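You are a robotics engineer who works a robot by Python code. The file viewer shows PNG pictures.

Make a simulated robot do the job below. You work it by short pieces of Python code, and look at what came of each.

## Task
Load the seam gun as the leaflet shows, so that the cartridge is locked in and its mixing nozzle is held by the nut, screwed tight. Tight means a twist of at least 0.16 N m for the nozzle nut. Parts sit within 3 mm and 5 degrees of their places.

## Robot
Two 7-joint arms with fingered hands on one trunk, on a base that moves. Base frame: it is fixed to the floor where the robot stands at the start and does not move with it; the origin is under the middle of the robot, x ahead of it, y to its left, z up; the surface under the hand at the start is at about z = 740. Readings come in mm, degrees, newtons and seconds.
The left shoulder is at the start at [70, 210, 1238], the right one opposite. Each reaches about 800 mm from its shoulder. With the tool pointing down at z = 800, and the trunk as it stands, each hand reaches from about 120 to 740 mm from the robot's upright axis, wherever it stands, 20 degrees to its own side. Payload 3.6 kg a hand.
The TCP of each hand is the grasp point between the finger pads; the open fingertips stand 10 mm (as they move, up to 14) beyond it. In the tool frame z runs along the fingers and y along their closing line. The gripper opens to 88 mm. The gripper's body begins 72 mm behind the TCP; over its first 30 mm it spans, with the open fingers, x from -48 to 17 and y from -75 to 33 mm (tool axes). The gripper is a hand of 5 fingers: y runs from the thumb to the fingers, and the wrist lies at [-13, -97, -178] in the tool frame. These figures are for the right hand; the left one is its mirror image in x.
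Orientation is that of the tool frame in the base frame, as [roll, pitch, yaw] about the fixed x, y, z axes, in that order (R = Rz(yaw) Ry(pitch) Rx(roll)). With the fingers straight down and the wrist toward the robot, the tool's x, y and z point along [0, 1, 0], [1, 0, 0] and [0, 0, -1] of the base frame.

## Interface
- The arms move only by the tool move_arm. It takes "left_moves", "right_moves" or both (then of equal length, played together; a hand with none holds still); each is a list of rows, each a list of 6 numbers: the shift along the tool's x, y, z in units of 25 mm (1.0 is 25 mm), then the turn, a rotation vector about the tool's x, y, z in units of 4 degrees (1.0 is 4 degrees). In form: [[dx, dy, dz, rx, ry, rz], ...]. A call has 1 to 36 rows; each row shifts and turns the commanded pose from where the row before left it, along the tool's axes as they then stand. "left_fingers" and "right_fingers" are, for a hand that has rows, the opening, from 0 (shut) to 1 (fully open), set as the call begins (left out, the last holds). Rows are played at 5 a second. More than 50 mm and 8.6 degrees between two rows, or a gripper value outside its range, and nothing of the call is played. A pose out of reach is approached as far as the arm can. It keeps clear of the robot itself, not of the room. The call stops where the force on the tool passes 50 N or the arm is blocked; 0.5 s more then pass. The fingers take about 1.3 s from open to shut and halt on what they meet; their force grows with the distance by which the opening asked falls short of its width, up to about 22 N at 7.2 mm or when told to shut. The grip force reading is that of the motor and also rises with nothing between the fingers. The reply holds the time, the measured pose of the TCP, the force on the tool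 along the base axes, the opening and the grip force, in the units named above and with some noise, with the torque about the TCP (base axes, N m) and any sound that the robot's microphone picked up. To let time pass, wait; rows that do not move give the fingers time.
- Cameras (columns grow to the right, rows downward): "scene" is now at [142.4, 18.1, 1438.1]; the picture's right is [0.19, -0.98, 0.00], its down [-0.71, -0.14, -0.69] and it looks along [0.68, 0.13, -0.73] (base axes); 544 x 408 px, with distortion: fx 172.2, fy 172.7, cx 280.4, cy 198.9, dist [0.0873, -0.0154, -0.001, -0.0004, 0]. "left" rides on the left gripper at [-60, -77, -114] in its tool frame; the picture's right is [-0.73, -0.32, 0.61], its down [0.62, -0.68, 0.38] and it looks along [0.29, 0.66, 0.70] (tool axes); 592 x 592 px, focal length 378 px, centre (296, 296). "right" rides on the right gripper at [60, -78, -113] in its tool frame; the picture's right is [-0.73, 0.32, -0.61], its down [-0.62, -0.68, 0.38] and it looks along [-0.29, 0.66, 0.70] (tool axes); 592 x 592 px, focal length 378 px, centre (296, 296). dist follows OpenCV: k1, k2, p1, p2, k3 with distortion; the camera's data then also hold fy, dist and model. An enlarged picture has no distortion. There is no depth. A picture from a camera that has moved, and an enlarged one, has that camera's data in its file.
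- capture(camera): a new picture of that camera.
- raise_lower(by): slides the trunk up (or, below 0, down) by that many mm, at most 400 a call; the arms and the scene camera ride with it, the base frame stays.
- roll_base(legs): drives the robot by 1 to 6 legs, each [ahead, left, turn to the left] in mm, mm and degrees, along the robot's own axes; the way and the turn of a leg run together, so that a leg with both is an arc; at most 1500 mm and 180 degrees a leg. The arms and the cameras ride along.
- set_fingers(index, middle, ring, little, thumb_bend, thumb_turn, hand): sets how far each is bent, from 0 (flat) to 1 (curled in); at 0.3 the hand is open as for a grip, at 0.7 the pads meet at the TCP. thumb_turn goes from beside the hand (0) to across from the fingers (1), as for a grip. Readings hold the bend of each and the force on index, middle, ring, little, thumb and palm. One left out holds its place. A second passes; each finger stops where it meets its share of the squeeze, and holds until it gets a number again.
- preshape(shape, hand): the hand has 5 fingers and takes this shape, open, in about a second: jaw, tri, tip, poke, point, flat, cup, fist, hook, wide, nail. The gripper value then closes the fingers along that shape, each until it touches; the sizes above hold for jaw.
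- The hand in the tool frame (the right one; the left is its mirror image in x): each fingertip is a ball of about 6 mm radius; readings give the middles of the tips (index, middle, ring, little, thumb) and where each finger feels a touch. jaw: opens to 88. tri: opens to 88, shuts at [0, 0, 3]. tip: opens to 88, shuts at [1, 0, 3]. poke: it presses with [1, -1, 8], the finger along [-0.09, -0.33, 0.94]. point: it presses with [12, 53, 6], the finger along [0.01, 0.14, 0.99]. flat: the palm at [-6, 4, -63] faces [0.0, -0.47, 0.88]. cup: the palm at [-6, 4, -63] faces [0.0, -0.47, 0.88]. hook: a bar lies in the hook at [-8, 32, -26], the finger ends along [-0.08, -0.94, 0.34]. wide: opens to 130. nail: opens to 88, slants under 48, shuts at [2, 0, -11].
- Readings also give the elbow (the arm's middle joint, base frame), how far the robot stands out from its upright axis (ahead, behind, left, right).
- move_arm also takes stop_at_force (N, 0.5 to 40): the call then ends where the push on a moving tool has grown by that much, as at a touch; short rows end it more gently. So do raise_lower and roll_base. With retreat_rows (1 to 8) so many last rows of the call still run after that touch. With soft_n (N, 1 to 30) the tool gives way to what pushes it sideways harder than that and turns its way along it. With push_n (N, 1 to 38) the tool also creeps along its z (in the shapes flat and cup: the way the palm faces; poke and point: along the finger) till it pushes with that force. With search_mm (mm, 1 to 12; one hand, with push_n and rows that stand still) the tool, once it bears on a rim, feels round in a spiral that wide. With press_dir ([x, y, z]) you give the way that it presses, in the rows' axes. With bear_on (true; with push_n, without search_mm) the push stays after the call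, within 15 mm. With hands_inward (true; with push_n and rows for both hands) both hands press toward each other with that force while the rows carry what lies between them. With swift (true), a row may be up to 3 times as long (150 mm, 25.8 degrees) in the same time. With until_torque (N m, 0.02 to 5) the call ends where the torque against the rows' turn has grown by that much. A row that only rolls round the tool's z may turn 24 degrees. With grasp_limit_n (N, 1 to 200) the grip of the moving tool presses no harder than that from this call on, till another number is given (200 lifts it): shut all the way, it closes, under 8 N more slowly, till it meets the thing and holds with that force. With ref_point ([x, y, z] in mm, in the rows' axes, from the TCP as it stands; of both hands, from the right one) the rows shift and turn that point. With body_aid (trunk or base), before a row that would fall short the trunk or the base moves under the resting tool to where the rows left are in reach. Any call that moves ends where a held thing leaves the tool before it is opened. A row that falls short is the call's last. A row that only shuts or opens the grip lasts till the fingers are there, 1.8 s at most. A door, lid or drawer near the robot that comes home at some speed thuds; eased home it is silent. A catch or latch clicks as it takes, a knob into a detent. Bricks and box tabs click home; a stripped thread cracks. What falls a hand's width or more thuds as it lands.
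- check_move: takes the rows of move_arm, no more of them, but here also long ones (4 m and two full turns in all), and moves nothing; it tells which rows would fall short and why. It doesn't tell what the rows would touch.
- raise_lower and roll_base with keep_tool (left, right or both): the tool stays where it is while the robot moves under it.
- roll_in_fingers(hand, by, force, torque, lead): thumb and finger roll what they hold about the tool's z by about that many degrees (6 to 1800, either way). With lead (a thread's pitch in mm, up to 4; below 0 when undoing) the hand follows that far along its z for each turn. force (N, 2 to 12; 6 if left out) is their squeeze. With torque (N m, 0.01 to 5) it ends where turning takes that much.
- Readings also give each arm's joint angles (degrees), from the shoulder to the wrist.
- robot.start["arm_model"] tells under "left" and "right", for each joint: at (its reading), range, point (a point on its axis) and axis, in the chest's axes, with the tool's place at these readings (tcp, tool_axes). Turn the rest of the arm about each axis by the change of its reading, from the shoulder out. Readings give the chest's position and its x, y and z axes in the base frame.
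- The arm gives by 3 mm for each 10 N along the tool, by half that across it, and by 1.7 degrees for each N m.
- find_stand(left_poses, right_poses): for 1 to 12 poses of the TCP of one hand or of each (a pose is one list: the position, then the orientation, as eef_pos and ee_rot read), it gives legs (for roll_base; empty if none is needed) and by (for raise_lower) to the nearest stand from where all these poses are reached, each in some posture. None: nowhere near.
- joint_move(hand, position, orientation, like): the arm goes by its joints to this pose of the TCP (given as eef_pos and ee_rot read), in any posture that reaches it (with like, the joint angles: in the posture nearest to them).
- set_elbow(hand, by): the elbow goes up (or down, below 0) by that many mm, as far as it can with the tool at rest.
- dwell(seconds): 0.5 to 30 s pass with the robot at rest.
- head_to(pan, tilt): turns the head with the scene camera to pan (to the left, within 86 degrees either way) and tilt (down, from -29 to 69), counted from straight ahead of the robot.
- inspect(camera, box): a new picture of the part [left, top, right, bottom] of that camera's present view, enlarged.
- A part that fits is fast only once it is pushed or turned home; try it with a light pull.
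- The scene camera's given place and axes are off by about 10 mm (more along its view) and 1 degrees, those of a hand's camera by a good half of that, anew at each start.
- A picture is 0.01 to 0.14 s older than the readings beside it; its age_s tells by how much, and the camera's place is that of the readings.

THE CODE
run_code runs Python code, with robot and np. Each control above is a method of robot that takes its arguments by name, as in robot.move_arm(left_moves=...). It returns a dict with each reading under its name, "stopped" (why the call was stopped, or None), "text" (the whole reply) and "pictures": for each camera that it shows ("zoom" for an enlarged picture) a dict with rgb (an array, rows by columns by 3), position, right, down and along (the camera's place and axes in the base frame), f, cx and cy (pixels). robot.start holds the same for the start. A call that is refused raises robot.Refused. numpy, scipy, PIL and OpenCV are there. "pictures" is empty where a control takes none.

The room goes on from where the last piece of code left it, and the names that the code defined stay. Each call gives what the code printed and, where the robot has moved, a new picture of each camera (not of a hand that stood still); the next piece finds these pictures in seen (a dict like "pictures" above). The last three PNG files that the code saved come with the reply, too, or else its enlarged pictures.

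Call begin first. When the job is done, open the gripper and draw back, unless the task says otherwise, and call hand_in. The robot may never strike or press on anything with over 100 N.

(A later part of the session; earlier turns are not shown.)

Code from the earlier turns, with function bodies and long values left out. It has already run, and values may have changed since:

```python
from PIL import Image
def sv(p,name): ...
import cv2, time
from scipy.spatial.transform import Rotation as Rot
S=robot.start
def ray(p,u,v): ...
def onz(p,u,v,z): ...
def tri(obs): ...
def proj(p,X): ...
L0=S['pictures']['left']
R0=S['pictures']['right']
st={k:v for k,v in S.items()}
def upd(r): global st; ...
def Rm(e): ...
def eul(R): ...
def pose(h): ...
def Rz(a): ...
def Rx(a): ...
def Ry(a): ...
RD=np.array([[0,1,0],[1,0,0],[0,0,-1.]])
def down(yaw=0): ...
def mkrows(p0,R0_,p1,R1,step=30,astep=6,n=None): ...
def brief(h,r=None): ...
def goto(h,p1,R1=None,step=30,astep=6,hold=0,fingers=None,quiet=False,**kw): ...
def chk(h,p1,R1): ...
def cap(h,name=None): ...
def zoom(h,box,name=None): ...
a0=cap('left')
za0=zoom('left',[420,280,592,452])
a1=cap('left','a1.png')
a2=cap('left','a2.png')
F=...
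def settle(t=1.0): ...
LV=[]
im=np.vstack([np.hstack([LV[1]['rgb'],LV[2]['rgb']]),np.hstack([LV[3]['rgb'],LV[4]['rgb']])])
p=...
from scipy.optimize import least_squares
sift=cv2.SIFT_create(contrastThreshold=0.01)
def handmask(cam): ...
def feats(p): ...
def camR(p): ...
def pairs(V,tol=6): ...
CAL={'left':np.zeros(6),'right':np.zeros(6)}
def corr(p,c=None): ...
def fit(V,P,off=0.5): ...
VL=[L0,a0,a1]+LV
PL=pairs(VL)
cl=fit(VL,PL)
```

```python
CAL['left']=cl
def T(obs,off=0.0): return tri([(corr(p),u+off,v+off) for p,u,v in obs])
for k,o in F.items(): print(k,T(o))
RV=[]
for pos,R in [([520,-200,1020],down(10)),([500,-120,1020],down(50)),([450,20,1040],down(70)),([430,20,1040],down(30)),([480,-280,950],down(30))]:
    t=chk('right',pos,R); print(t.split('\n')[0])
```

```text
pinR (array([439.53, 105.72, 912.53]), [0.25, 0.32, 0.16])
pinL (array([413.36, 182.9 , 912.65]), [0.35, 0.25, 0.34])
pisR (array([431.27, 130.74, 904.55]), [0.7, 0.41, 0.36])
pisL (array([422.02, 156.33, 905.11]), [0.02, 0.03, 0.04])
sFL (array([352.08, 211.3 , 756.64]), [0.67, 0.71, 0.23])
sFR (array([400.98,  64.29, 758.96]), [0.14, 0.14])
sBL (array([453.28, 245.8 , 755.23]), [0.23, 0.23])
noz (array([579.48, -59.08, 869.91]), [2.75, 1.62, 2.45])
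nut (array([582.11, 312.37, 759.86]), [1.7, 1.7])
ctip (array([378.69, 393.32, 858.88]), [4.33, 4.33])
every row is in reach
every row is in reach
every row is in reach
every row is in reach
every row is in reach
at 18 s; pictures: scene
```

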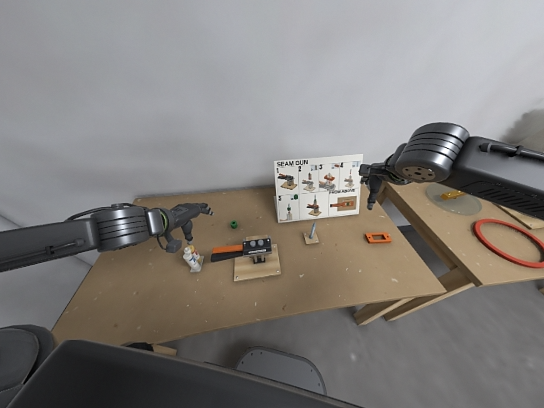

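```python
for pos,R in [([480,-280,950],down(10)),([520,-260,950],down(55)),([500,-120,1020],down(60)),([450,20,1030],down(75)),([420,20,1030],down(35)),([450,-80,1000],down(20))]:
    r=goto('right',pos,R); settle()
    RV.append(cap('right'))
im=np.vstack([np.hstack([p['rgb'] for p in RV[:3]]),np.hstack([p['rgb'] for p in RV[3:]])])
Image.fromarray(im).save('m.png')
VR=[R0]+RV
PR=pairs(VR); cr=fit(VR,PR); CAL['right']=cr
for p in RV: print(p['tR'].T@(p['position']-p['tp']), p['tR'].T@p['along']*100, p['tR'].T@p['right']*100)
```

```text
right t 21.0 pos [480.2, -278.8, 951.2] rot [-179.9, 0.1, 99.9] F [0.9, 0.5, -0.1] M [0.0, 0.01, 0.0] w 87.8 g 0.1 ff [0.0, 0.0, 0.0, 0.0, 0.0, 0.0] stop None
right t 24.2 pos [518.8, -259.2, 949.3] rot [179.4, 0.2, 145.3] F [-0.2, 0.2, -0.3] M [0.01, -0.04, 0.01] w 87.8 g 0.1 ff [0.0, 0.1, 0.0, 0.1, 0.1, 0.0] stop None
right t 27.1 pos [501.8, -117.6, 1019.6] rot [-179.6, -0.1, 149.7] F [1.1, -1.0, -0.1] M [-0.01, -0.01, 0.03] w 87.8 g 0.0 ff [0.0, 0.1, 0.0, 0.0, 0.0, 0.1] stop None
right t 29.8 pos [448.5, 19.6, 1029.1] rot [-179.7, -0.1, 165.5] F [0.4, 0.1, -0.5] M [0.0, -0.01, -0.04] w 87.8 g 0.1 ff [0.1, 0.1, 0.1, 0.0, 0.0, 0.0] stop None
right t 32.7 pos [418.9, 20.5, 1032.8] rot [179.4, -0.3, 124.9] F [-0.2, -0.2, 0.4] M [0.0, 0.0, -0.02] w 87.8 g 0.1 ff [0.1, 0.0, 0.1, 0.1, 0.0, 0.0] stop None
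right t 35.1 pos [451.0, -80.6, 997.3] rot [-179.9, -0.1, 110.0] F [-0.8, 0.6, -0.2] M [0.01, -0.01, -0.01] w 87.8 g 0.0 ff [0.1, 0.0, 0.0, 0.0, 0.0, 0.0] stop None
n 2876 med0 1.5696349604660105 med 0.3171329248561502 c [ 1.55 -9.9  -7.1   0.1   0.13  0.32] sd [2.63 1.63 3.   0.02 0.02 0.01]
[(1, 308, 0.12), (2, 268, -0.02), (3, 153, -0.01), (4, 109, -0.14), (5, 99, -0.19), (6, 318, 0.55)]
[(2, 104, -0.06), (3, 170, -0.02), (4, 18, -0.02), (5, 83, -0.53), (6, 39, -0.09)]
[(3, 145, -0.07), (4, 81, -0.04), (5, 47, -0.41), (6, 356, 0.34)]
[(4, 67, 0.09), (5, 164, -0.23), (6, 121, 0.25)]
[(5, 69, -0.43), (6, 69, 0.61)]
[(6, 88, -0.13)]
[]
[  61.13  -77.6  -111.87] [-29.05  65.85  69.42] [-72.43  32.27 -60.92]
[  59.5   -76.13 -112.91] [-28.85  65.76  69.6 ] [-72.69  32.28 -60.63]
[  58.91  -76.66 -112.2 ] [-28.71  65.81  69.61] [-72.63  32.42 -60.62]
[  59.79  -76.07 -112.6 ] [-29.19  65.74  69.47] [-72.59  32.06 -60.84]
[  59.84  -78.03 -111.67] [-29.03  65.75  69.54] [-72.47  32.35 -60.84]
[  59.65  -76.76 -111.87] [-29.01  65.58  69.69] [-72.78  32.16 -60.57]
at 36 s; pictures: scene, right, m.png
```

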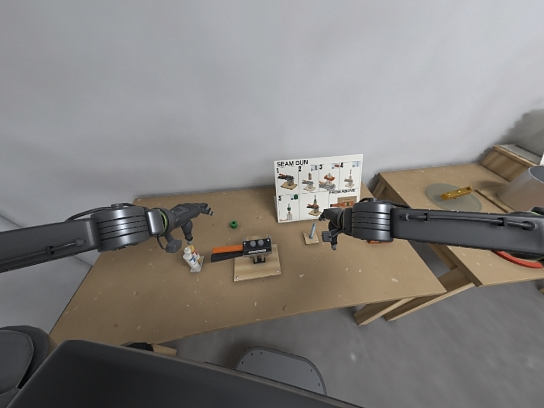

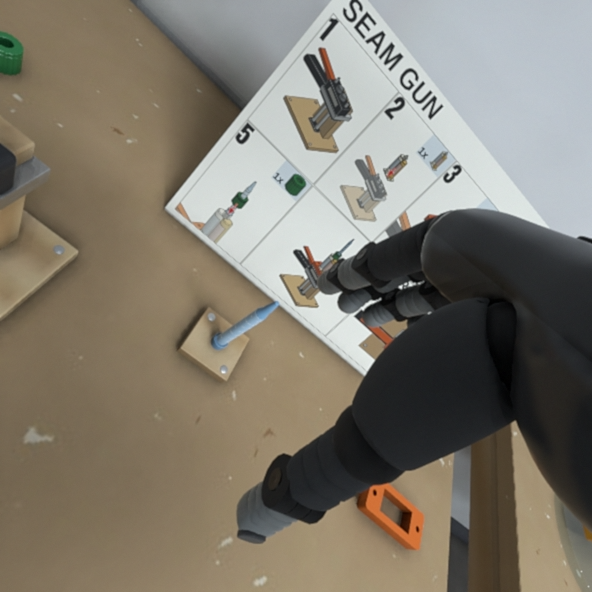

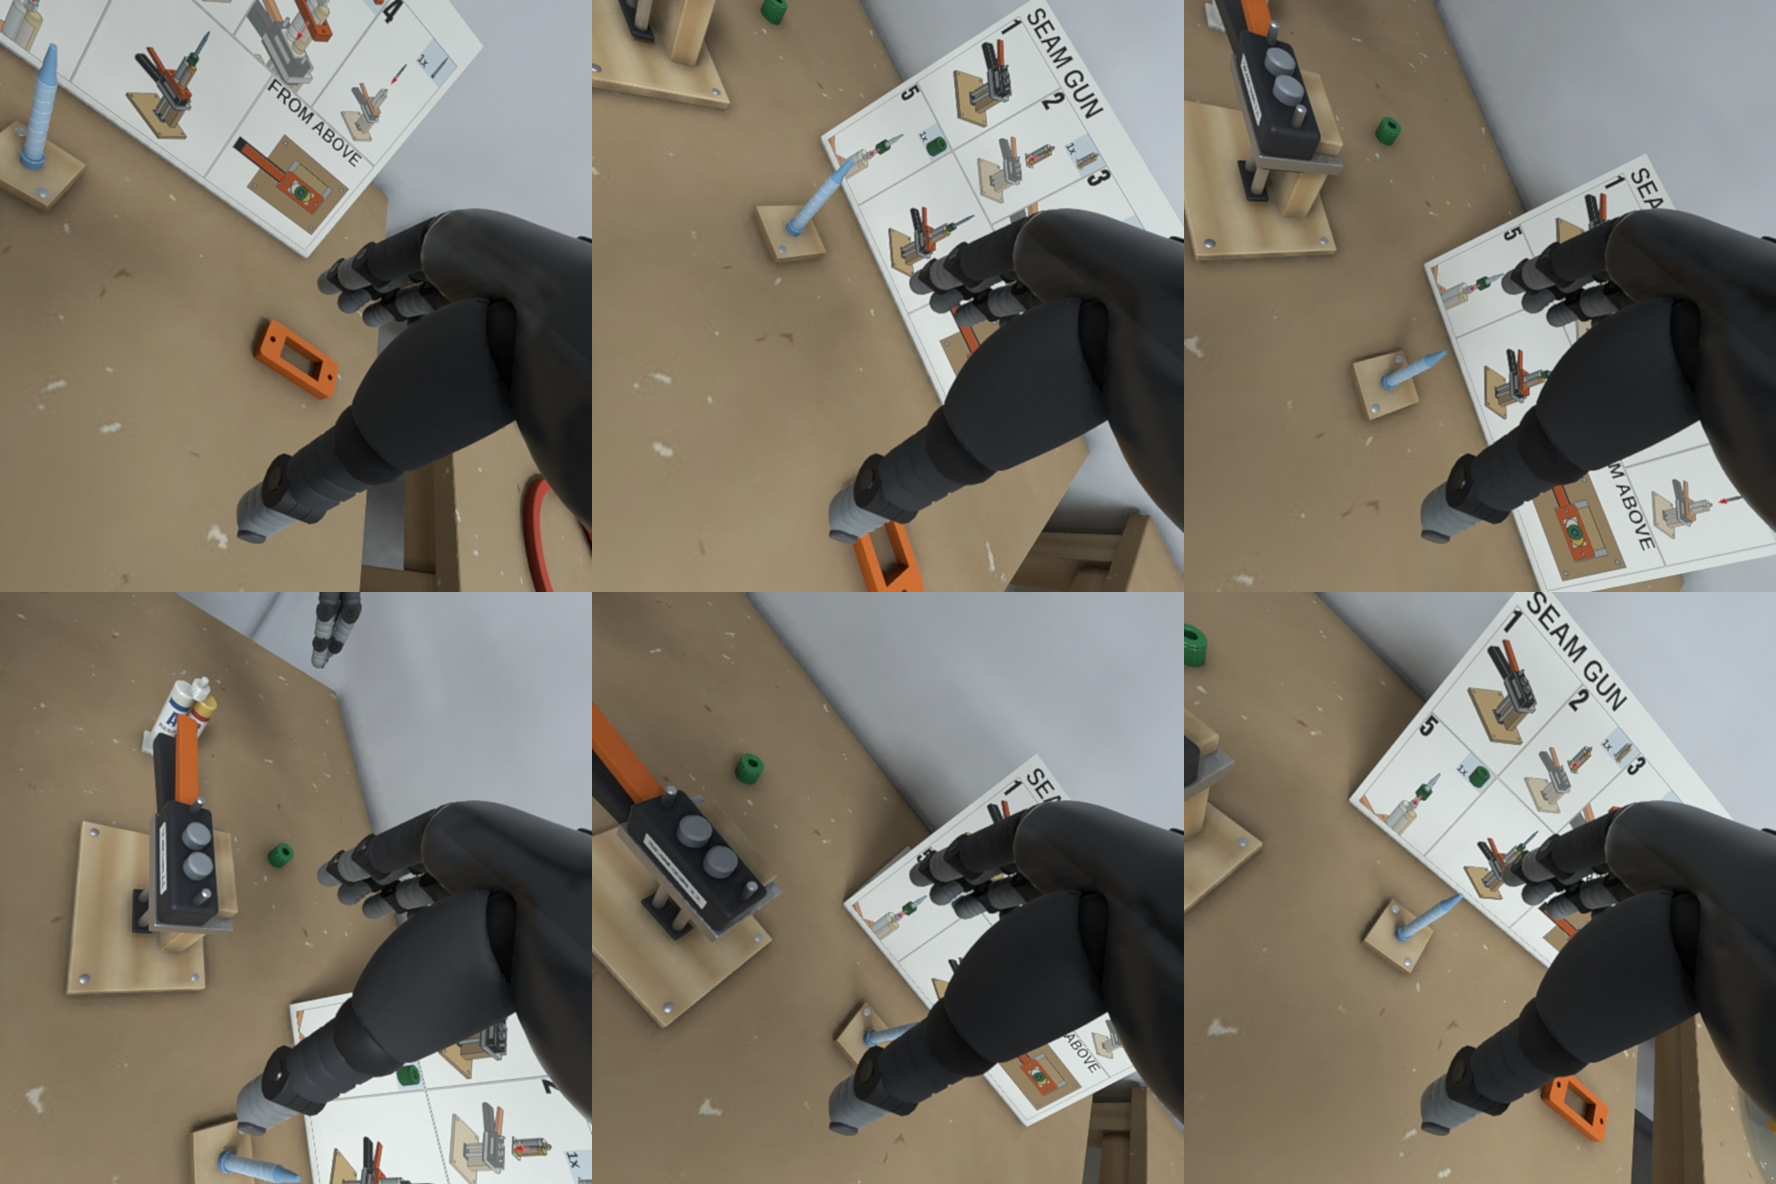

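```python
for pos,R in [([480,-150,960],Rz(40)@Ry(-30)@RD),([480,-120,900],Rz(50)@Ry(-50)@RD),([470,-150,960],Rz(40)@Rx(25)@Ry(-20)@RD)]:
    t=chk('right',pos,R); print(t.split('\n')[0])
    if 'every' in t:
        r=goto('right',pos,R); settle()
        RV.append(cap('right'))
im=np.hstack([p['rgb'] for p in RV[6:]])
Image.fromarray(im).save('m.png')
```

```text
every row is in reach
right t 37.9 pos [480.1, -151.6, 961.8] rot [150.1, 0.0, 129.6] F [0.3, -0.3, 1.0] M [0.0, -0.01, -0.02] w 87.8 g 0.0 ff [0.0, 0.0, 0.1, 0.0, 0.0, 0.0] stop None
every row is in reach
right t 40.6 pos [479.1, -120.5, 899.6] rot [130.0, 0.3, 140.4] F [-0.2, 0.5, -0.5] M [-0.01, -0.01, -0.01] w 87.8 g 0.0 ff [0.0, 0.0, 0.0, 0.0, 0.0, 0.0] stop None
every row is in reach
right t 43.5 pos [469.3, -150.9, 960.4] rot [159.8, -25.1, 129.9] F [0.3, 1.2, -0.5] M [0.01, -0.01, 0.0] w 87.8 g 0.1 ff [0.1, 0.1, 0.0, 0.0, 0.0, 0.0] stop None
at 45 s; pictures: scene, right, m.png
```

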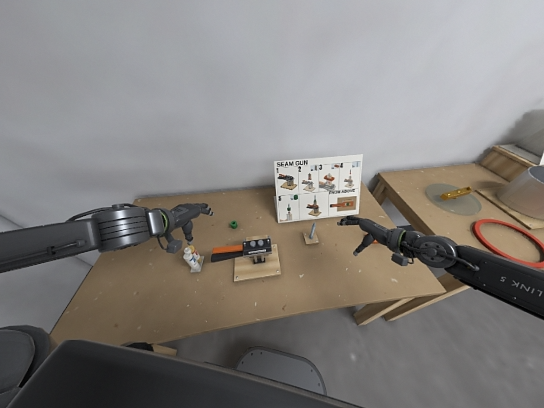

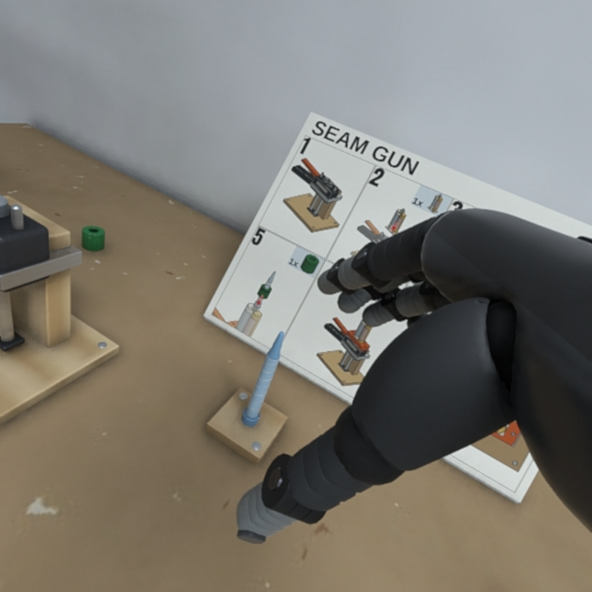

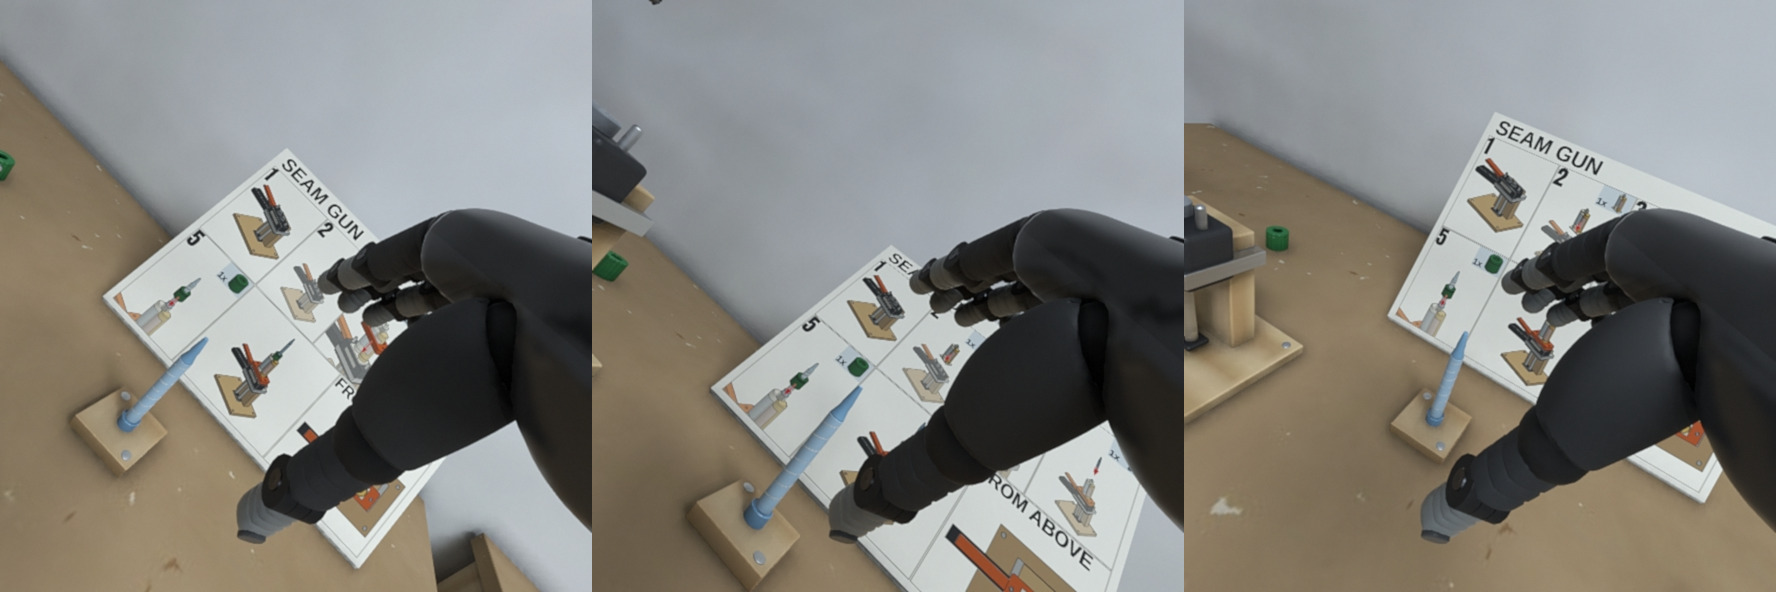

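```python
VA=[L0,a0,a1]+LV+[R0]+RV
def pairsC(V,tol=5,mx=60):
    out=[];bf=cv2.BFMatcher();rng=np.random.default_rng(0)
    for i in range(len(V)):
        for j in range(i+1,len(V)):
            k1,d1=feats(V[i]);k2,d2=feats(V[j])
            ms=[m for m,n in bf.knnMatch(d1,d2,k=2) if m.distance<0.72*n.distance]
            ci,cj=corr(V[i]),corr(V[j]);o=[]
            for m in ms:
                a=k1[m.queryIdx];b=k2[m.trainIdx]
                X,res=tri([(ci,*a),(cj,*b)])
                dist=np.linalg.norm(X-V[i]['position'])
                if res[0]<tol and 720<X[2]<1100 and dist<900 and (X-V[i]['position'])@V[i]['along']>100 and np.linalg.norm(a-b)>3:
                    o.append((i,j,a,b))
            if len(o)>mx: o=[o[k] for k in rng.choice(len(o),mx,replace=False)]
            if len(o)>=6: out+=o
    return out
CAL['right']=np.r_[1.5,-4,-1,cr[3:]]
PA=pairsC(VA);print(len(PA))
def fit2(V,P,off=0.5,sp=0.6,sr=0.1,sig=0.5):
    I=np.array([x[0] for x in P]);J=np.array([x[1] for x in P])
    A=np.array([x[2] for x in P])+off;B=np.array([x[3] for x in P])+off
    Rs=np.array([camR(p) for p in V]);Os=np.array([p['position'] for p in V]);f=V[0]['f'];n=len(V)
    isr=np.array([p['cam']=='right' for p in V])
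    def epi(x):
        c=np.where(isr[:,None],x[6:12],x[:6]);d=x[12:].reshape(n,6)
        R2=Rot.from_rotvec(d[:,3:],degrees=True).as_matrix()@Rs@Rot.from_rotvec(c[:,3:],degrees=True).as_matrix()
        O=Os+np.einsum('nij,nj->ni',Rs,c[:,:3])+d[:,:3]
        da=np.einsum('nij,nj->ni',R2[I],np.c_[(A-296)/f,np.ones(len(A))])
        db=np.einsum('nij,nj->ni',R2[J],np.c_[(B-296)/f,np.ones(len(A))])
        t=O[J]-O[I]
        e=np.einsum('ni,ni->n',np.cross(da,db),t)
        la=np.einsum('nij,ni->nj',R2[I],np.cross(db,t));lb=np.einsum('nij,ni->nj',R2[J],np.cross(t,da))
        return e/np.sqrt(la[:,0]**2+la[:,1]**2+lb[:,0]**2+lb[:,1]**2)*f
    def res(x):
        e=epi(x)/sig; e=np.sign(e)*np.sqrt(np.log1p(e**2))*0.6
        d=x[12:].reshape(n,6)
        return np.r_[e,x[:3]/4,x[3:6]/.6,x[6:9]/4,x[9:12]/.6,(d[:,:3]/sp).ravel(),(d[:,3:]/sr).ravel()]
    s=least_squares(res,np.r_[CAL['left'],CAL['right'],np.zeros(6*n)])
    sd=np.sqrt(np.diag(np.linalg.inv(s.jac.T@s.jac)))
    print('off',off,'cost',s.cost,'med',np.median(abs(epi(s.x))),'\nL',s.x[:6],sd[:6],'\nR',s.x[6:12],sd[6:12])
    return s.x
x0=fit2(VA,PA,0.0)
x=fit2(VA,PA,0.5)
d=x[12:].reshape(-1,6)
for p,dd in zip(VA,d):
    if 'tp' in p:
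        nom=np.array([-60 if p['cam']=='left' else 60,-77,-113.])
        print(p['cam'],dd,'tcp-derived minus cam',p['tp']+p['tR']@nom-p['position'])
```

```text
7013
off 0.0 cost 663.5649289987763 med 0.15283287085703087 
L [ 7.4   4.53  3.35 -0.51  0.56 -0.38] [0.68 0.64 0.75 0.07 0.07 0.07] 
R [-5.81 -1.89  2.57  0.05  0.14  0.53] [0.68 0.52 0.66 0.07 0.07 0.07]
off 0.5 cost 660.1273855089613 med 0.14740097873278366 
L [ 7.21  4.32  3.14 -0.48  0.51 -0.41] [0.68 0.64 0.75 0.07 0.07 0.07] 
R [-6.17 -2.39  2.42  0.08  0.11  0.51] [0.67 0.52 0.66 0.07 0.07 0.07]
left [ 0.04  0.46  0.08  0.04 -0.    0.04] tcp-derived minus cam [-1.21  0.53  1.23]
left [ 0.3   0.19 -0.22  0.   -0.09  0.08] tcp-derived minus cam [ 1.07  0.14 -0.28]
left [-0.18  0.38 -0.19  0.07 -0.01 -0.02] tcp-derived minus cam [-0.21  0.97  0.67]
left [-0.05 -0.2   0.23  0.02  0.02 -0.15] tcp-derived minus cam [ 0.65  0.84 -1.13]
left [-0.07 -0.17 -0.3  -0.02  0.07  0.01] tcp-derived minus cam [ 0.33 -0.44 -1.25]
left [ 0.39  0.   -0.41  0.05  0.05  0.09] tcp-derived minus cam [ 0.37 -0.61 -0.01]
left [-0.84 -0.12  0.31 -0.04 -0.02  0.  ] tcp-derived minus cam [-1.04 -0.45  0.51]
right [ 0.15 -0.08  0.21  0.03  0.08 -0.06] tcp-derived minus cam [ 0.79 -1.    1.13]
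right [-0.19  0.09 -0.58 -0.04 -0.01  0.03] tcp-derived minus cam [-0.91 -0.43  0.08]
right [-0.16 -0.22  0.22 -0.01  0.07 -0.04] tcp-derived minus cam [-1.12  0.26  0.8 ]
right [-0.13 -0.33 -0.04  0.04 -0.    0.02] tcp-derived minus cam [-0.44 -0.85  0.41]
right [ 0.76  0.15 -0.62 -0.03  0.02 -0.01] tcp-derived minus cam [0.75 0.71 1.34]
right [-0.54  0.1   0.54 -0.02 -0.04  0.11] tcp-derived minus cam [-0.34  0.25  1.13]
right [ 1.09  0.57  0.61  0.09 -0.15 -0.01] tcp-derived minus cam [2.21 1.19 2.6 ]
right [ 0.04 -0.   -0.29 -0.03  0.04 -0.  ] tcp-derived minus cam [-1.11  0.46  0.44]
right [-1.1  -0.35  0.18  0.03  0.1   0.04] tcp-derived minus cam [-2.64 -0.53  1.59]
at 45 s; pictures: none, as the robot has not moved
```

```python
CAL['left']=x[:6].copy();CAL['right']=x[6:12].copy()
for p,dd in zip(VA,d): p['dd']=dd
def corr(p,c=None):
    if p['cam']=='scene': return p
    c=CAL[p['cam']]
    R=camR(p); R2=R@Rot.from_rotvec(c[3:],degrees=True).as_matrix()
    q=dict(p); q['position']=p['position']+R@c[:3]
    if 'dd' in p:
        q['position']=q['position']+p['dd'][:3]; R2=Rot.from_rotvec(p['dd'][3:],degrees=True).as_matrix()@R2
    elif 'tp' in p:
        nom=np.array([-60 if p['cam']=='left' else 60,-77,-113.])
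        q['position']=q['position']+0.4*(p['tp']+p['tR']@nom-p['position'])
    q['right'],q['down'],q['along']=R2.T
    return q
def T(obs,off=0.0): return tri([(corr(p),u+off,v+off) for p,u,v in obs])
for k,o in F.items(): print(k,T(o))
from PIL import ImageDraw
def tipsov(p,h):
    im=Image.fromarray(p['rgb']).resize((1184,1184),Image.LANCZOS);dr=ImageDraw.Draw(im);q=corr(p)
    for t in st[h+'_fingertips']:
        X=p['tp']+p['tR']@np.array(t);u,v=proj(q,X)*2;rr=6*q['f']/((X-q['position'])@q['along'])*2
        dr.ellipse([u-rr,v-rr,u+rr,v+rr],outline=(255,0,0))
        u,v=proj(p,X)*2; dr.ellipse([u-rr,v-rr,u+rr,v+rr],outline=(0,255,255))
    return im
im=Image.new('RGB',(1200,720));im.paste(tipsov(LV[2],'left').crop((250,400,850,1120)),(0,0));im.paste(tipsov(RV[0],'right').crop((350,400,950,1120)),(600,0));im.save('m.png')
zs=[]
for i,j,a,b in PA:
    if np.linalg.norm(VA[i]['position']-VA[j]['position'])>80:
        X,res=T([(VA[i],*a),(VA[j],*b)],0.5)
        if res[0]<0.3 and X[0]<600 and X[2]<750: zs.append(X)
zs=np.array(zs);print(len(zs),np.percentile(zs[:,2],[10,25,50,75,90]))
```

```text
pinR (array([439.48, 106.39, 906.67]), [0.19, 0.31, 0.26])
pinL (array([412.99, 183.32, 906.01]), [0.16, 0.14, 0.04])
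pisR (array([431.15, 131.32, 898.5 ]), [0.82, 0.34, 0.5])
pisL (array([421.8 , 156.81, 898.79]), [0.16, 0.13, 0.21])
sFL (array([352.24, 211.54, 752.82]), [0.51, 0.3, 0.26])
sFR (array([401.77,  65.9 , 755.85]), [0.25, 0.25])
sBL (array([452.22, 246.73, 753.06]), [0.1, 0.1])
noz (array([580.47, -55.02, 866.61]), [1.58, 1.42, 0.61])
nut (array([581.28, 313.45, 758.15]), [0.42, 0.42])
ctip (array([378.13, 392.2 , 855.18]), [2.95, 2.95])
529 [738.34 738.94 739.48 739.93 741.28]
at 45 s; pictures: m.png
```

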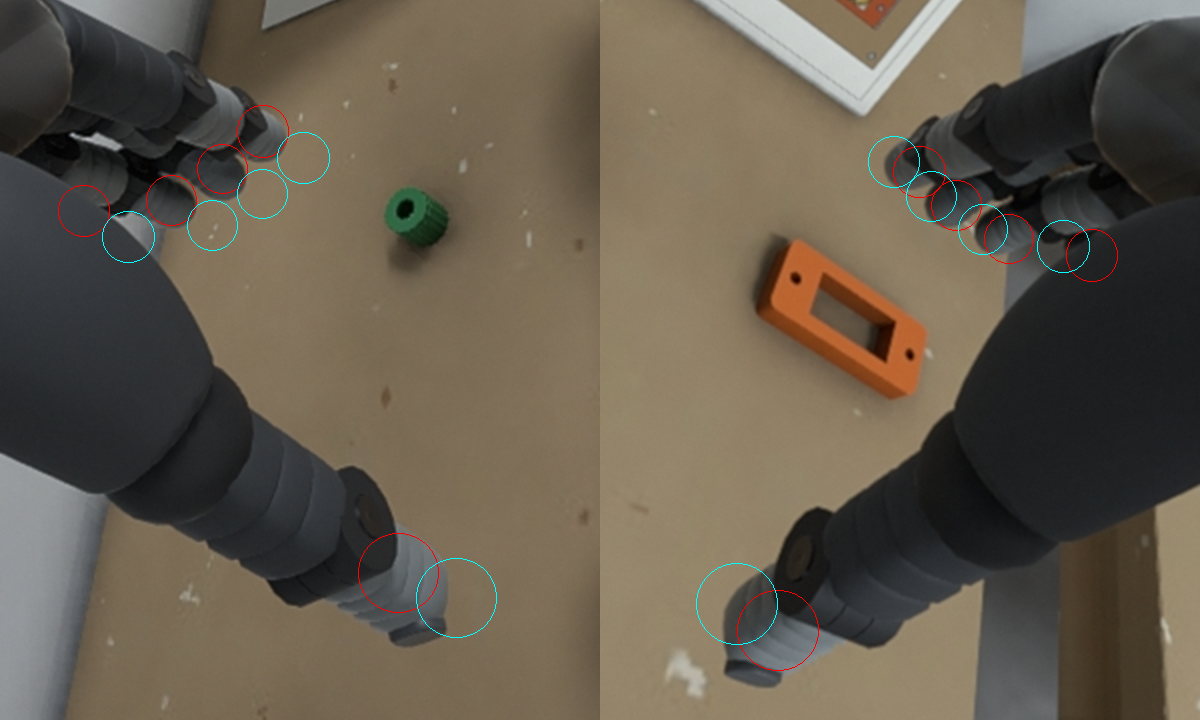

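```python
def zat(h,X,half=60,name=None,p=None):
    if p is None: p=cap(h)
    u,v=proj(corr(p),X)
    u=np.clip(u,half,592-half);v=np.clip(v,half,592-half)
    z=zoom(h,[u-half,v-half,u+half,v+half],name)
    if 'dd' in p: z['dd']=p['dd']
    return z
def mont(ps,name='m.png',cols=3):
    ims=[p['rgb'] if isinstance(p,dict) else p for p in ps]
    while len(ims)%cols and len(ims)>cols: ims.append(np.zeros_like(ims[0]))
    Image.fromarray(np.vstack([np.hstack(ims[i:i+cols]) for i in range(0,len(ims),cols)])).save(name)
CZ=[];LV2=[]
for pos,R in [([380,440,940],Rz(-70)@Ry(-25)@RD),([400,470,900],Rz(-80)@Ry(-45)@RD),([350,420,930],Rz(-20)@Ry(-10)@RD)]:
    t=chk('left',pos,R); print(t.split('\n')[0])
    if 'every' in t:
        r=goto('left',pos,R); settle()
        p=cap('left');LV2.append(p); CZ.append(zat('left',[378,392,800],100,p=p))
mont(LV2+CZ)
```

```text
every row is in reach
left t 48.4 pos [383.0, 436.8, 941.0] rot [154.9, 0.0, 19.7] F [0.1, -0.8, 0.5] M [0.02, 0.0, -0.01] w 87.6 g 0.1 ff [0.0, 0.0, 0.0, 0.0, 0.0, 0.0] stop None
left hand would fall short: row 1, 2, 3 (row 1: joint 6 at its end (1 is at the shoulder); short by 3.0 mm and 1.0 degrees; no clear posture reaches the last pose from here; it does with the base 0.0 mm ahead and 100.0 to the left and the trunk moved by -150.0; it does with the tool turned by [30.0, 5.0, 0.0] degrees about the base axes; with body_aid the robot looks for a place from which the rows are in reach)
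every row is in reach
left t 52.3 pos [348.0, 420.2, 930.5] rot [169.9, -0.2, 69.9] F [-0.5, 0.2, 0.3] M [0.01, -0.03, -0.01] w 87.6 g 0.1 ff [0.0, 0.1, 0.0, 0.0, 0.0, 0.0] stop None
at 53 s; pictures: scene, left, m.png
```

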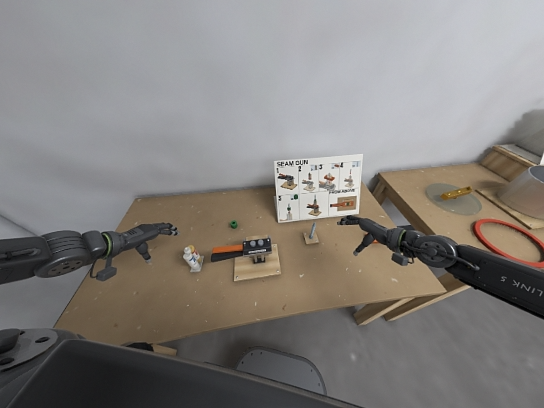

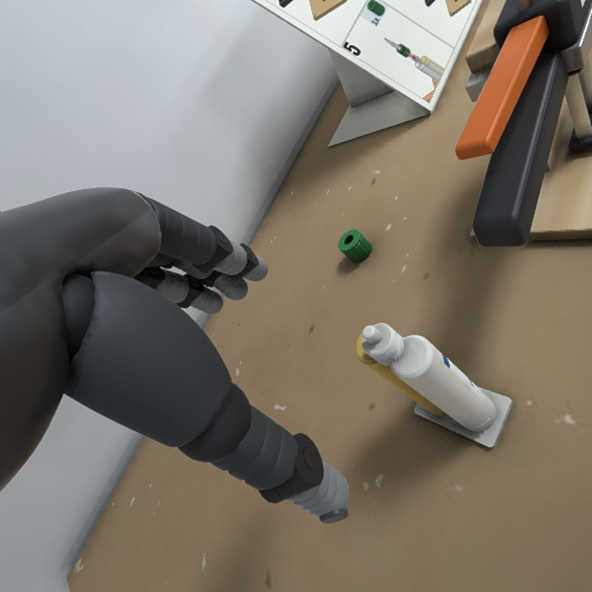

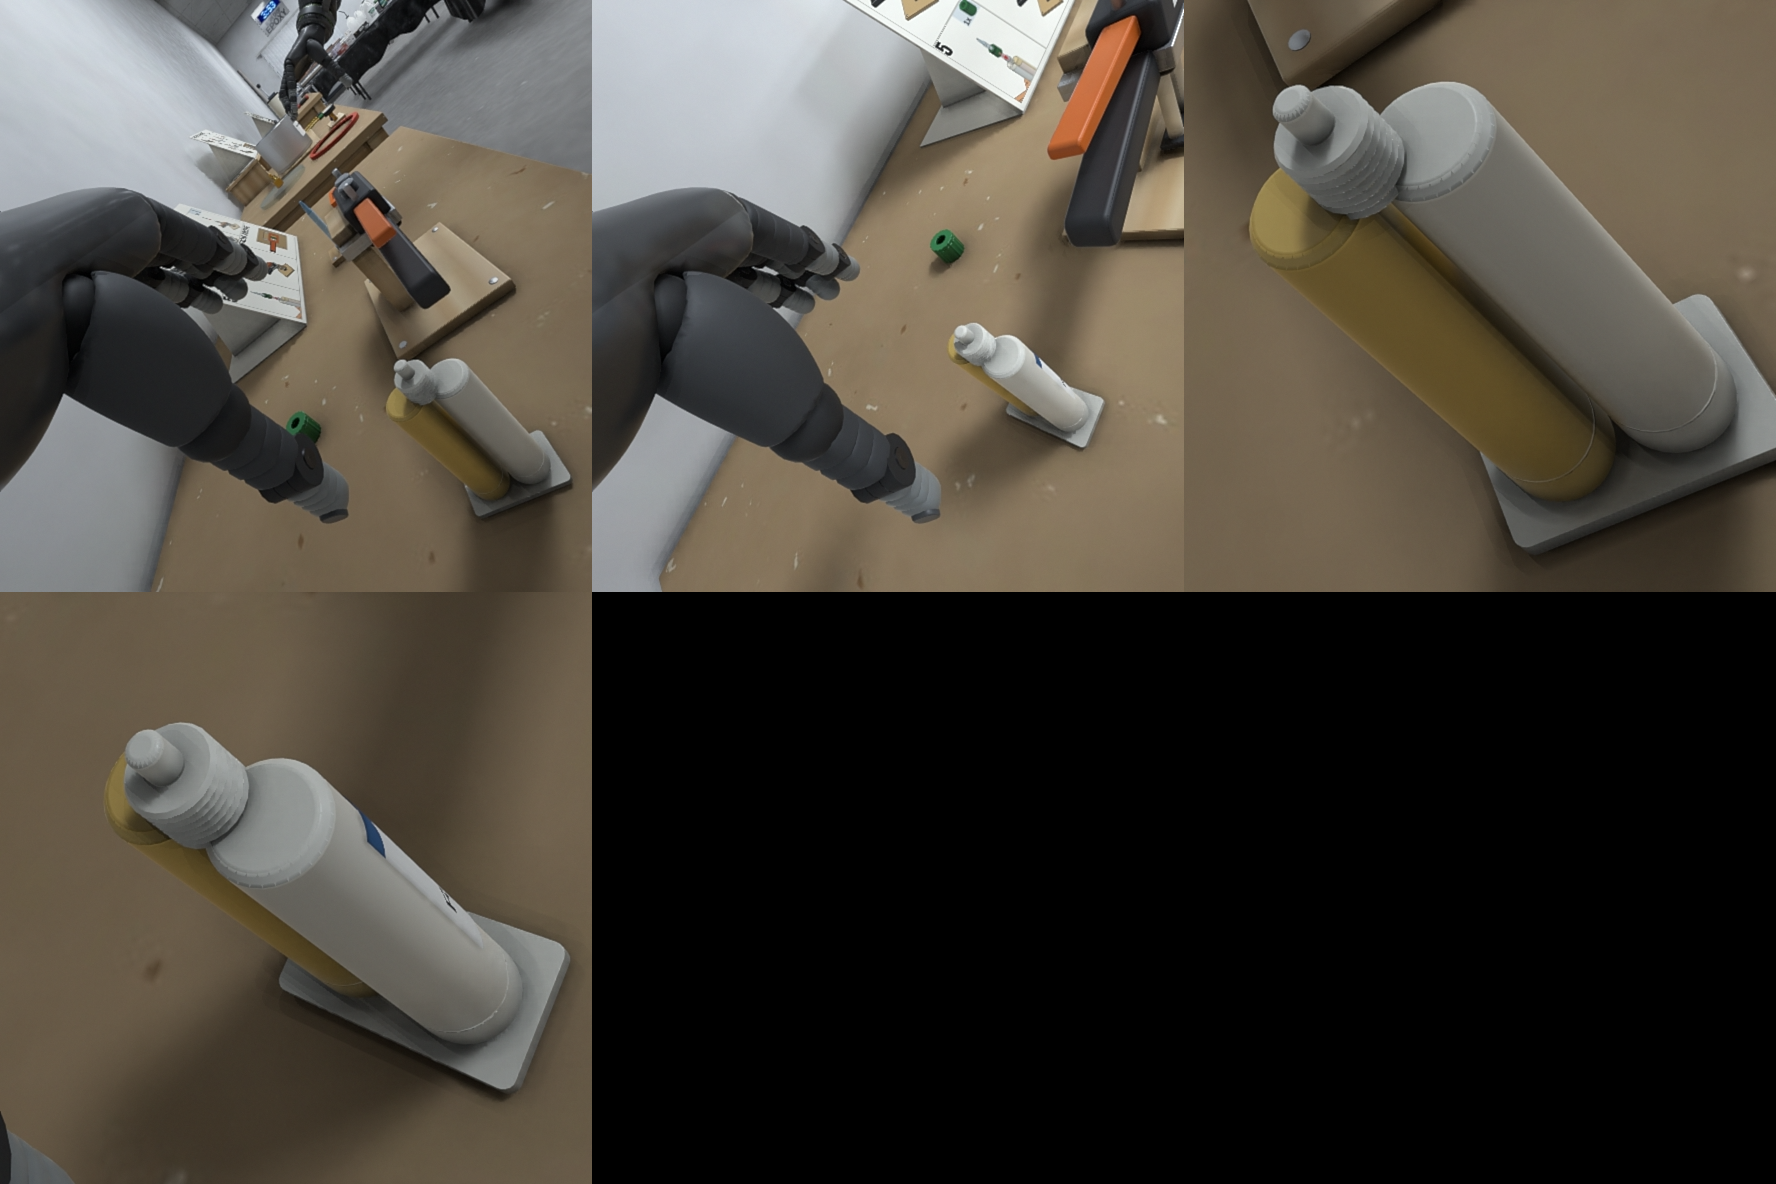

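```python
VA=VA+LV2
PA=pairsC(VA,tol=3)
x=fit2(VA,PA,0.5)
CAL['left']=x[:6].copy();CAL['right']=x[6:12].copy()
for p,dd in zip(VA,x[12:].reshape(-1,6)): p['dd']=dd
for z,p in zip(CZ,LV2): z['dd']=p['dd']
za0['dd']=a0['dd']
for k,o in F.items(): print(k,T(o))
print('tip',T([(CZ[0],107.5,99),(CZ[1],144,155)]))
print('Bleft',T([(CZ[0],336,553),(CZ[1],276,393)]))
print('Aright',T([(CZ[0],518,292),(CZ[1],573,352)]))
print('Atop',T([(CZ[0],246,134),(CZ[1],270,225)]))
print('neck',T([(CZ[0],137,130),(CZ[1],169,175)]))
for u,v in [(514,503),(573,352),(276,393)]: print(onz(corr(CZ[1]),u,v,743.5))
```

```text
off 0.5 cost 577.0383689516078 med 0.14371876555235064 
L [ 7.28  4.4   3.27 -0.47  0.51 -0.41] [0.65 0.58 0.71 0.07 0.06 0.06] 
R [-6.08 -2.43  2.5   0.08  0.1   0.51] [0.66 0.51 0.64 0.07 0.06 0.06]
pinR (array([439.47, 106.44, 906.65]), [0.2, 0.3, 0.27])
pinL (array([413.  , 183.33, 905.99]), [0.15, 0.15, 0.03])
pisR (array([431.16, 131.36, 898.49]), [0.85, 0.36, 0.51])
pisL (array([421.81, 156.84, 898.78]), [0.19, 0.1, 0.22])
sFL (array([352.32, 211.52, 753.02]), [0.55, 0.31, 0.3])
sFR (array([401.73,  66.15, 756.29]), [0.25, 0.25])
sBL (array([452.23, 246.66, 753.21]), [0.05, 0.05])
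noz (array([580.63, -55.05, 866.45]), [1.6, 1.44, 0.62])
nut (array([581.49, 313.49, 757.93]), [0.42, 0.42])
ctip (array([378.26, 392.31, 854.86]), [2.95, 2.95])
tip (array([376.79, 388.93, 866.67]), [0.09, 0.09])
Bleft (array([402.78, 414.55, 742.35]), [0.21, 0.21])
Aright (array([353.11, 362.62, 740.28]), [0.29, 0.29])
Atop (array([363.61, 384.87, 842.48]), [0.22, 0.22])
neck (array([377.32, 388.89, 857.  ]), [0.22, 0.22])
[341.92 398.34 743.5 ]
[351.45 363.09 743.5 ]
[402.32 414.43 743.5 ]
at 53 s; pictures: none, as the robot has not moved
```

```python
Z=[[0.]*6]
def grip(h,f,n=6,**kw):
    r=upd(robot.move_arm(**{h+'_moves':Z*n,h+'_fingers':f},**kw)); return r
for sh in ['tip','nail','tri']:
    r=upd(robot.preshape(shape=sh,hand='left'))
    for f in [1,0.6,0.3,0.12]:
        r=grip('left',f,4)
        print(sh,f,r['left_width'],r['left_bend'],r['left_fingertips'])
r=grip('left',1,6)
```

```text
tip 1 87.0 [0.31, 0.93, 0.95, 0.96, 0.3, 0.97] [[-0.7, 48.8, 1.4], [8.5, -3.4, -39.3], [20.9, -6.7, -47.0], [30.8, -6.5, -51.3], [0.3, -49.5, 1.4]]
tip 0.6 54.7 [0.46, 0.93, 0.95, 0.96, 0.45, 0.99] [[0.8, 32.0, 4.2], [6.6, -2.6, -40.1], [20.9, -6.7, -47.0], [30.8, -6.5, -51.3], [0.2, -33.4, 3.5]]
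tip 0.3 26.3 [0.57, 0.93, 0.95, 0.96, 0.58, 1.0] [[0.3, 19.8, 3.0], [6.6, -2.6, -40.1], [21.5, -5.1, -45.2], [30.8, -6.5, -51.3], [0.7, -19.2, 2.1]]
tip 0.12 11.1 [0.65, 0.93, 0.95, 0.96, 0.64, 1.0] [[0.5, 11.6, 4.3], [6.6, -2.6, -40.1], [21.5, -5.1, -45.2], [30.8, -6.5, -51.3], [0.0, -11.5, 2.3]]
nail 1 82.6 [0.3, 0.93, 0.95, 0.96, 0.34, 0.98] [[-0.5, 49.8, 2.2], [6.6, -2.6, -40.1], [21.5, -5.1, -45.2], [30.8, -6.5, -51.3], [0.1, -50.1, 1.5]]
nail 0.6 53.2 [0.51, 0.93, 0.95, 0.96, 0.38, 1.0] [[-0.4, 32.4, -8.2], [6.6, -2.6, -40.1], [21.5, -5.1, -45.2], [30.8, -6.5, -51.3], [-0.4, -33.5, -9.0]]
nail 0.3 26.3 [0.69, 0.93, 0.95, 0.96, 0.5, 1.0] [[-2.1, 19.2, -10.0], [7.6, -3.5, -39.5], [21.5, -5.1, -45.2], [30.8, -6.5, -51.3], [-1.5, -20.2, -11.1]]
nail 0.12 11.0 [0.73, 0.93, 0.95, 0.96, 0.5, 1.0] [[-2.7, 11.1, -10.9], [7.6, -3.5, -39.5], [21.5, -5.1, -45.2], [29.8, -6.5, -52.5], [-2.7, -12.2, -11.8]]
tri 1 85.5 [0.31, 0.3, 0.95, 0.96, 0.3, 0.97] [[-7.0, 48.9, 1.7], [7.4, 49.9, 3.3], [21.1, -6.3, -46.7], [29.8, -6.5, -52.5], [0.5, -49.5, 1.6]]
tri 0.6 52.6 [0.46, 0.46, 0.95, 0.96, 0.47, 0.99] [[-7.4, 31.9, 3.2], [7.2, 32.3, 1.9], [21.2, -5.9, -46.2], [31.3, -6.6, -51.9], [-0.4, -32.9, 3.5]]
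tri 0.3 26.5 [0.58, 0.58, 0.95, 0.96, 0.58, 1.0] [[-6.8, 19.0, 3.3], [6.3, 18.5, 3.6], [20.7, -6.0, -47.1], [31.3, -6.6, -51.9], [-0.7, -19.9, 1.5]]
tri 0.12 10.9 [0.66, 0.65, 0.95, 0.96, 0.66, 1.0] [[-8.6, 10.8, 3.6], [6.9, 10.5, 3.3], [20.7, -6.0, -47.1], [31.3, -6.6, -51.9], [0.3, -11.5, 2.6]]
at 81 s; pictures: scene, left
```

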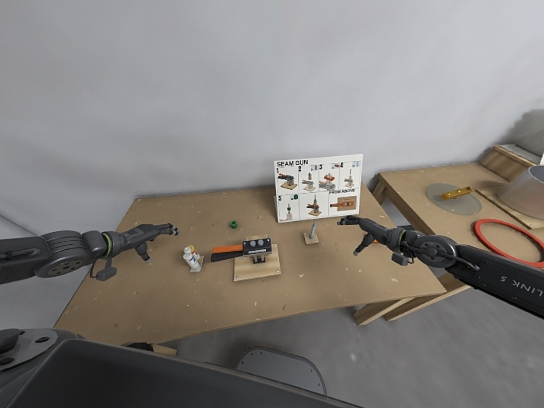

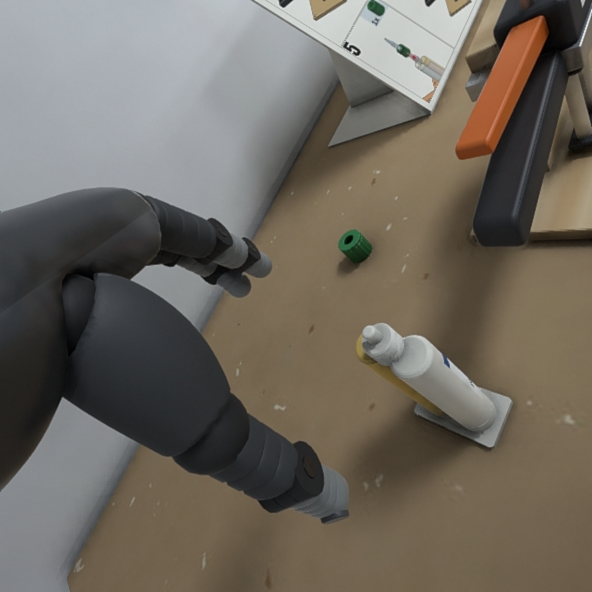

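```python
AM=S['arm_model']
def fk(h,q):
    m=AM[h];R=np.eye(3);t=np.zeros(3);pts=[]
    for a0_,qq,p,ax in zip(m['at'],q,m['point'],m['axis']):
        p=np.array(p);ax=np.array(ax);ax=ax/np.linalg.norm(ax)
        pts.append(R@p+t)
        Rj=Rot.from_rotvec(ax*np.radians(qq-a0_)).as_matrix()
        t=t+R@(p-Rj@p);R=R@Rj
    return R@np.array(m['tcp'])+t, R@np.array(m['tool_axes']).T, np.array(pts)
def chest(): return np.array(st['chest position']),np.array(st['chest axes']).T
def ik(h,P,R,q0=None,dz=0,c=None,mar=3):
    cp,cR=chest() if c is None else c
    Pl=cR.T@(np.array(P,float)-cp-[0,0,dz]);Rl=cR.T@R
    rg=np.array(AM[h]['range']);lo=rg[:,0]+mar;hi=rg[:,1]-mar
    if q0 is None: q0=np.array(st[h+'_joint angles'])
    q0=np.clip(q0,lo+.01,hi-.01)
    def res(q):
        p,r,_=fk(h,q)
        return np.r_[p-Pl,3*Rot.from_matrix(Rl.T@r).as_rotvec(degrees=True),0.005*(q-q0)]
    s=least_squares(res,q0,bounds=(lo,hi),max_nfev=60)
    return s.x,float(np.linalg.norm(s.fun[:6]))
cp,cR=chest()
for h in('left','right'):
    p,r,_=fk(h,st[h+'_joint angles']);print(cp+cR@p,pose(h)[0],eul(cR@r),st[h+'_ee_rot'])
print(cp)
GC=np.array([426.3,144.6]);GY=-71.0
for dz in (0,60,120):
  for P,R in [([377,389,830],down(15.3)),([377,389,900],down(15.3)),([377,389,1040],down(15.3)),([377,389,1040],down(-30)),([*GC,1040],down(GY)),([*GC,980],down(GY))]:
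    print(dz,P,ik('left',P,R,dz=dz))
```

```text
[345.44 420.13 931.11] [348.2 420.4 930.5] [169.82  -0.23  69.92] [169.9, -0.2, 69.9]
[ 467.6 -150.2  960. ] [ 469.8 -151.2  958.3] [159.76 -25.09 130.  ] [159.9, -25.1, 129.9]
[   1.7    0.8 1237.2]
0 [377, 389, 830] (array([ 29.65,  85.17, -76.41, 119.19,  10.11, -43.67,  92.69]), 0.0022297939291807435)
0 [377, 389, 900] (array([ 41.1 ,  93.74, -78.62, 128.58,  22.88, -46.57,  84.21]), 0.001865770100188816)
0 [377, 389, 1040] (array([ 45.79, 106.95, -57.14, 138.  ,  55.96, -54.14,  65.43]), 0.0013822824110056367)
0 [377, 389, 1040] (array([-10.2 , 140.59, -36.47, 124.11,  42.89,  18.97,  60.57]), 0.011034166020874113)
0 [np.float64(426.3), np.float64(144.6), 1040] (array([ 71.3 ,  62.8 , -72.06, 122.3 ,  92.66, -59.56, -15.23]), 0.0014423509171658073)
0 [np.float64(426.3), np.float64(144.6), 980] (array([ 65.5 ,  62.24, -76.79, 120.29,  86.63, -52.53, -17.81]), 0.0014877302480837717)
60 [377, 389, 830] (array([ 17.56,  76.61, -68.71, 109.02,   2.37, -40.85,  95.39]), 0.0024576464777450943)
60 [377, 389, 900] (array([ 31.56,  86.48, -77.24, 120.7 ,  11.69, -44.07,  91.76]), 0.0021844014473415894)
60 [377, 389, 1040] (array([ 46.63, 101.87, -69.88, 135.68,  41.11, -50.79,  72.75]), 0.0014629624762590974)
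60 [377, 389, 1040] (array([ 36.62, 105.19, -61.84, 122.07, 100.03, -27.07, -18.34]), 0.004832055374457336)
60 [np.float64(426.3), np.float64(144.6), 1040] (array([ 65.5 ,  62.24, -76.79, 120.29,  86.63, -52.53, -17.81]), 0.0014877302480837717)
60 [np.float64(426.3), np.float64(144.6), 980] (array([ 60.46,  60.31, -81.5 , 115.92,  81.84, -45.51, -20.75]), 0.0016067645163146585)
120 [377, 389, 830] (array([  5.88,  66.01, -57.21,  96.81,  -2.74, -36.36,  91.91]), 0.0031530867555016892)
120 [377, 389, 900] (array([ 19.6 ,  78.14, -70.28, 110.85,   3.46, -41.4 ,  95.32]), 0.0024238099823133993)
120 [377, 389, 1040] (array([ 43.29,  95.94, -77.53, 130.75,  27.17, -47.53,  81.29]), 0.0017512603862917197)
120 [377, 389, 1040] (array([ 40.44,  98.52, -73.62, 117.66,  91.13, -21.63, -16.05]), 0.003107122421379072)
120 [np.float64(426.3), np.float64(144.6), 1040] (array([ 60.46,  60.31, -81.5 , 115.92,  81.84, -45.51, -20.75]), 0.0016067645163146585)
120 [np.float64(426.3), np.float64(144.6), 980] (array([ 44.36,  55.77, -71.06, 109.32,  76.17, -45.28, -26.73]), 0.0046892851779454)
at 81 s; pictures: none, as the robot has not moved
```

```python
r=upd(robot.raise_lower(by=80)); brief('left'); brief('right')
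def fine(h,P,R=None,tol=0.5,n=3,**kw):
    for i in range(n):
        settle(0.5)
        p0,R0_=pose(h)
        e=np.linalg.norm(np.array(P)-p0); ea=0 if R is None else np.linalg.norm(Rot.from_matrix(R0_.T@R).as_rotvec(degrees=True))
        if e<tol and ea<0.3: break
        goto(h,P,R,quiet=True,**kw)
    brief(h)
CC=np.array([377,389.])
goto('left',[*CC,930],down(15.3))
goto('left',[*CC,885],down(15.3),step=15); settle(); brief('left')
p=cap('left')
print(p['tR'].T@(p['position']-p['tp']))
```

```text
left t 84.7 pos [348.7, 421.0, 1011.0] rot [169.9, -0.2, 69.8] F [0.1, 0.5, 0.6] M [-0.01, -0.01, 0.03] w 80.2 g 0.0 ff [0.0, 0.1, 0.1, 0.0, 0.0, 0.0] stop None
right t 84.7 pos [471.0, -148.8, 1039.2] rot [160.0, -25.2, 129.9] F [-0.9, -0.7, 0.0] M [-0.01, 0.01, 0.0] w 87.8 g 0.0 ff [0.0, 0.0, 0.0, 0.1, 0.0, 0.0] stop None
left t 87.1 pos [375.4, 389.1, 929.9] rot [-179.9, -0.1, 105.6] F [-0.2, 0.7, 0.2] M [-0.01, -0.03, 0.0] w 80.2 g 0.1 ff [0.0, 0.0, 0.0, 0.0, 0.1, 0.0] stop None
left t 88.6 pos [377.4, 387.8, 884.3] rot [-179.8, 0.0, 105.0] F [-0.1, -0.5, -0.7] M [0.02, 0.01, 0.02] w 80.2 g 0.0 ff [0.1, 0.0, 0.0, 0.0, 0.1, 0.1] stop None
left t 89.9 pos [377.4, 388.0, 884.5] rot [-179.8, 0.0, 104.9] F [0.0, -0.5, -0.6] M [-0.01, -0.05, 0.0] w 80.2 g 0.0 ff [0.1, 0.0, 0.0, 0.0, 0.0, 0.0] stop None
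[ -59.68  -77.12 -112.43]
at 91 s; pictures: scene, right, left
```

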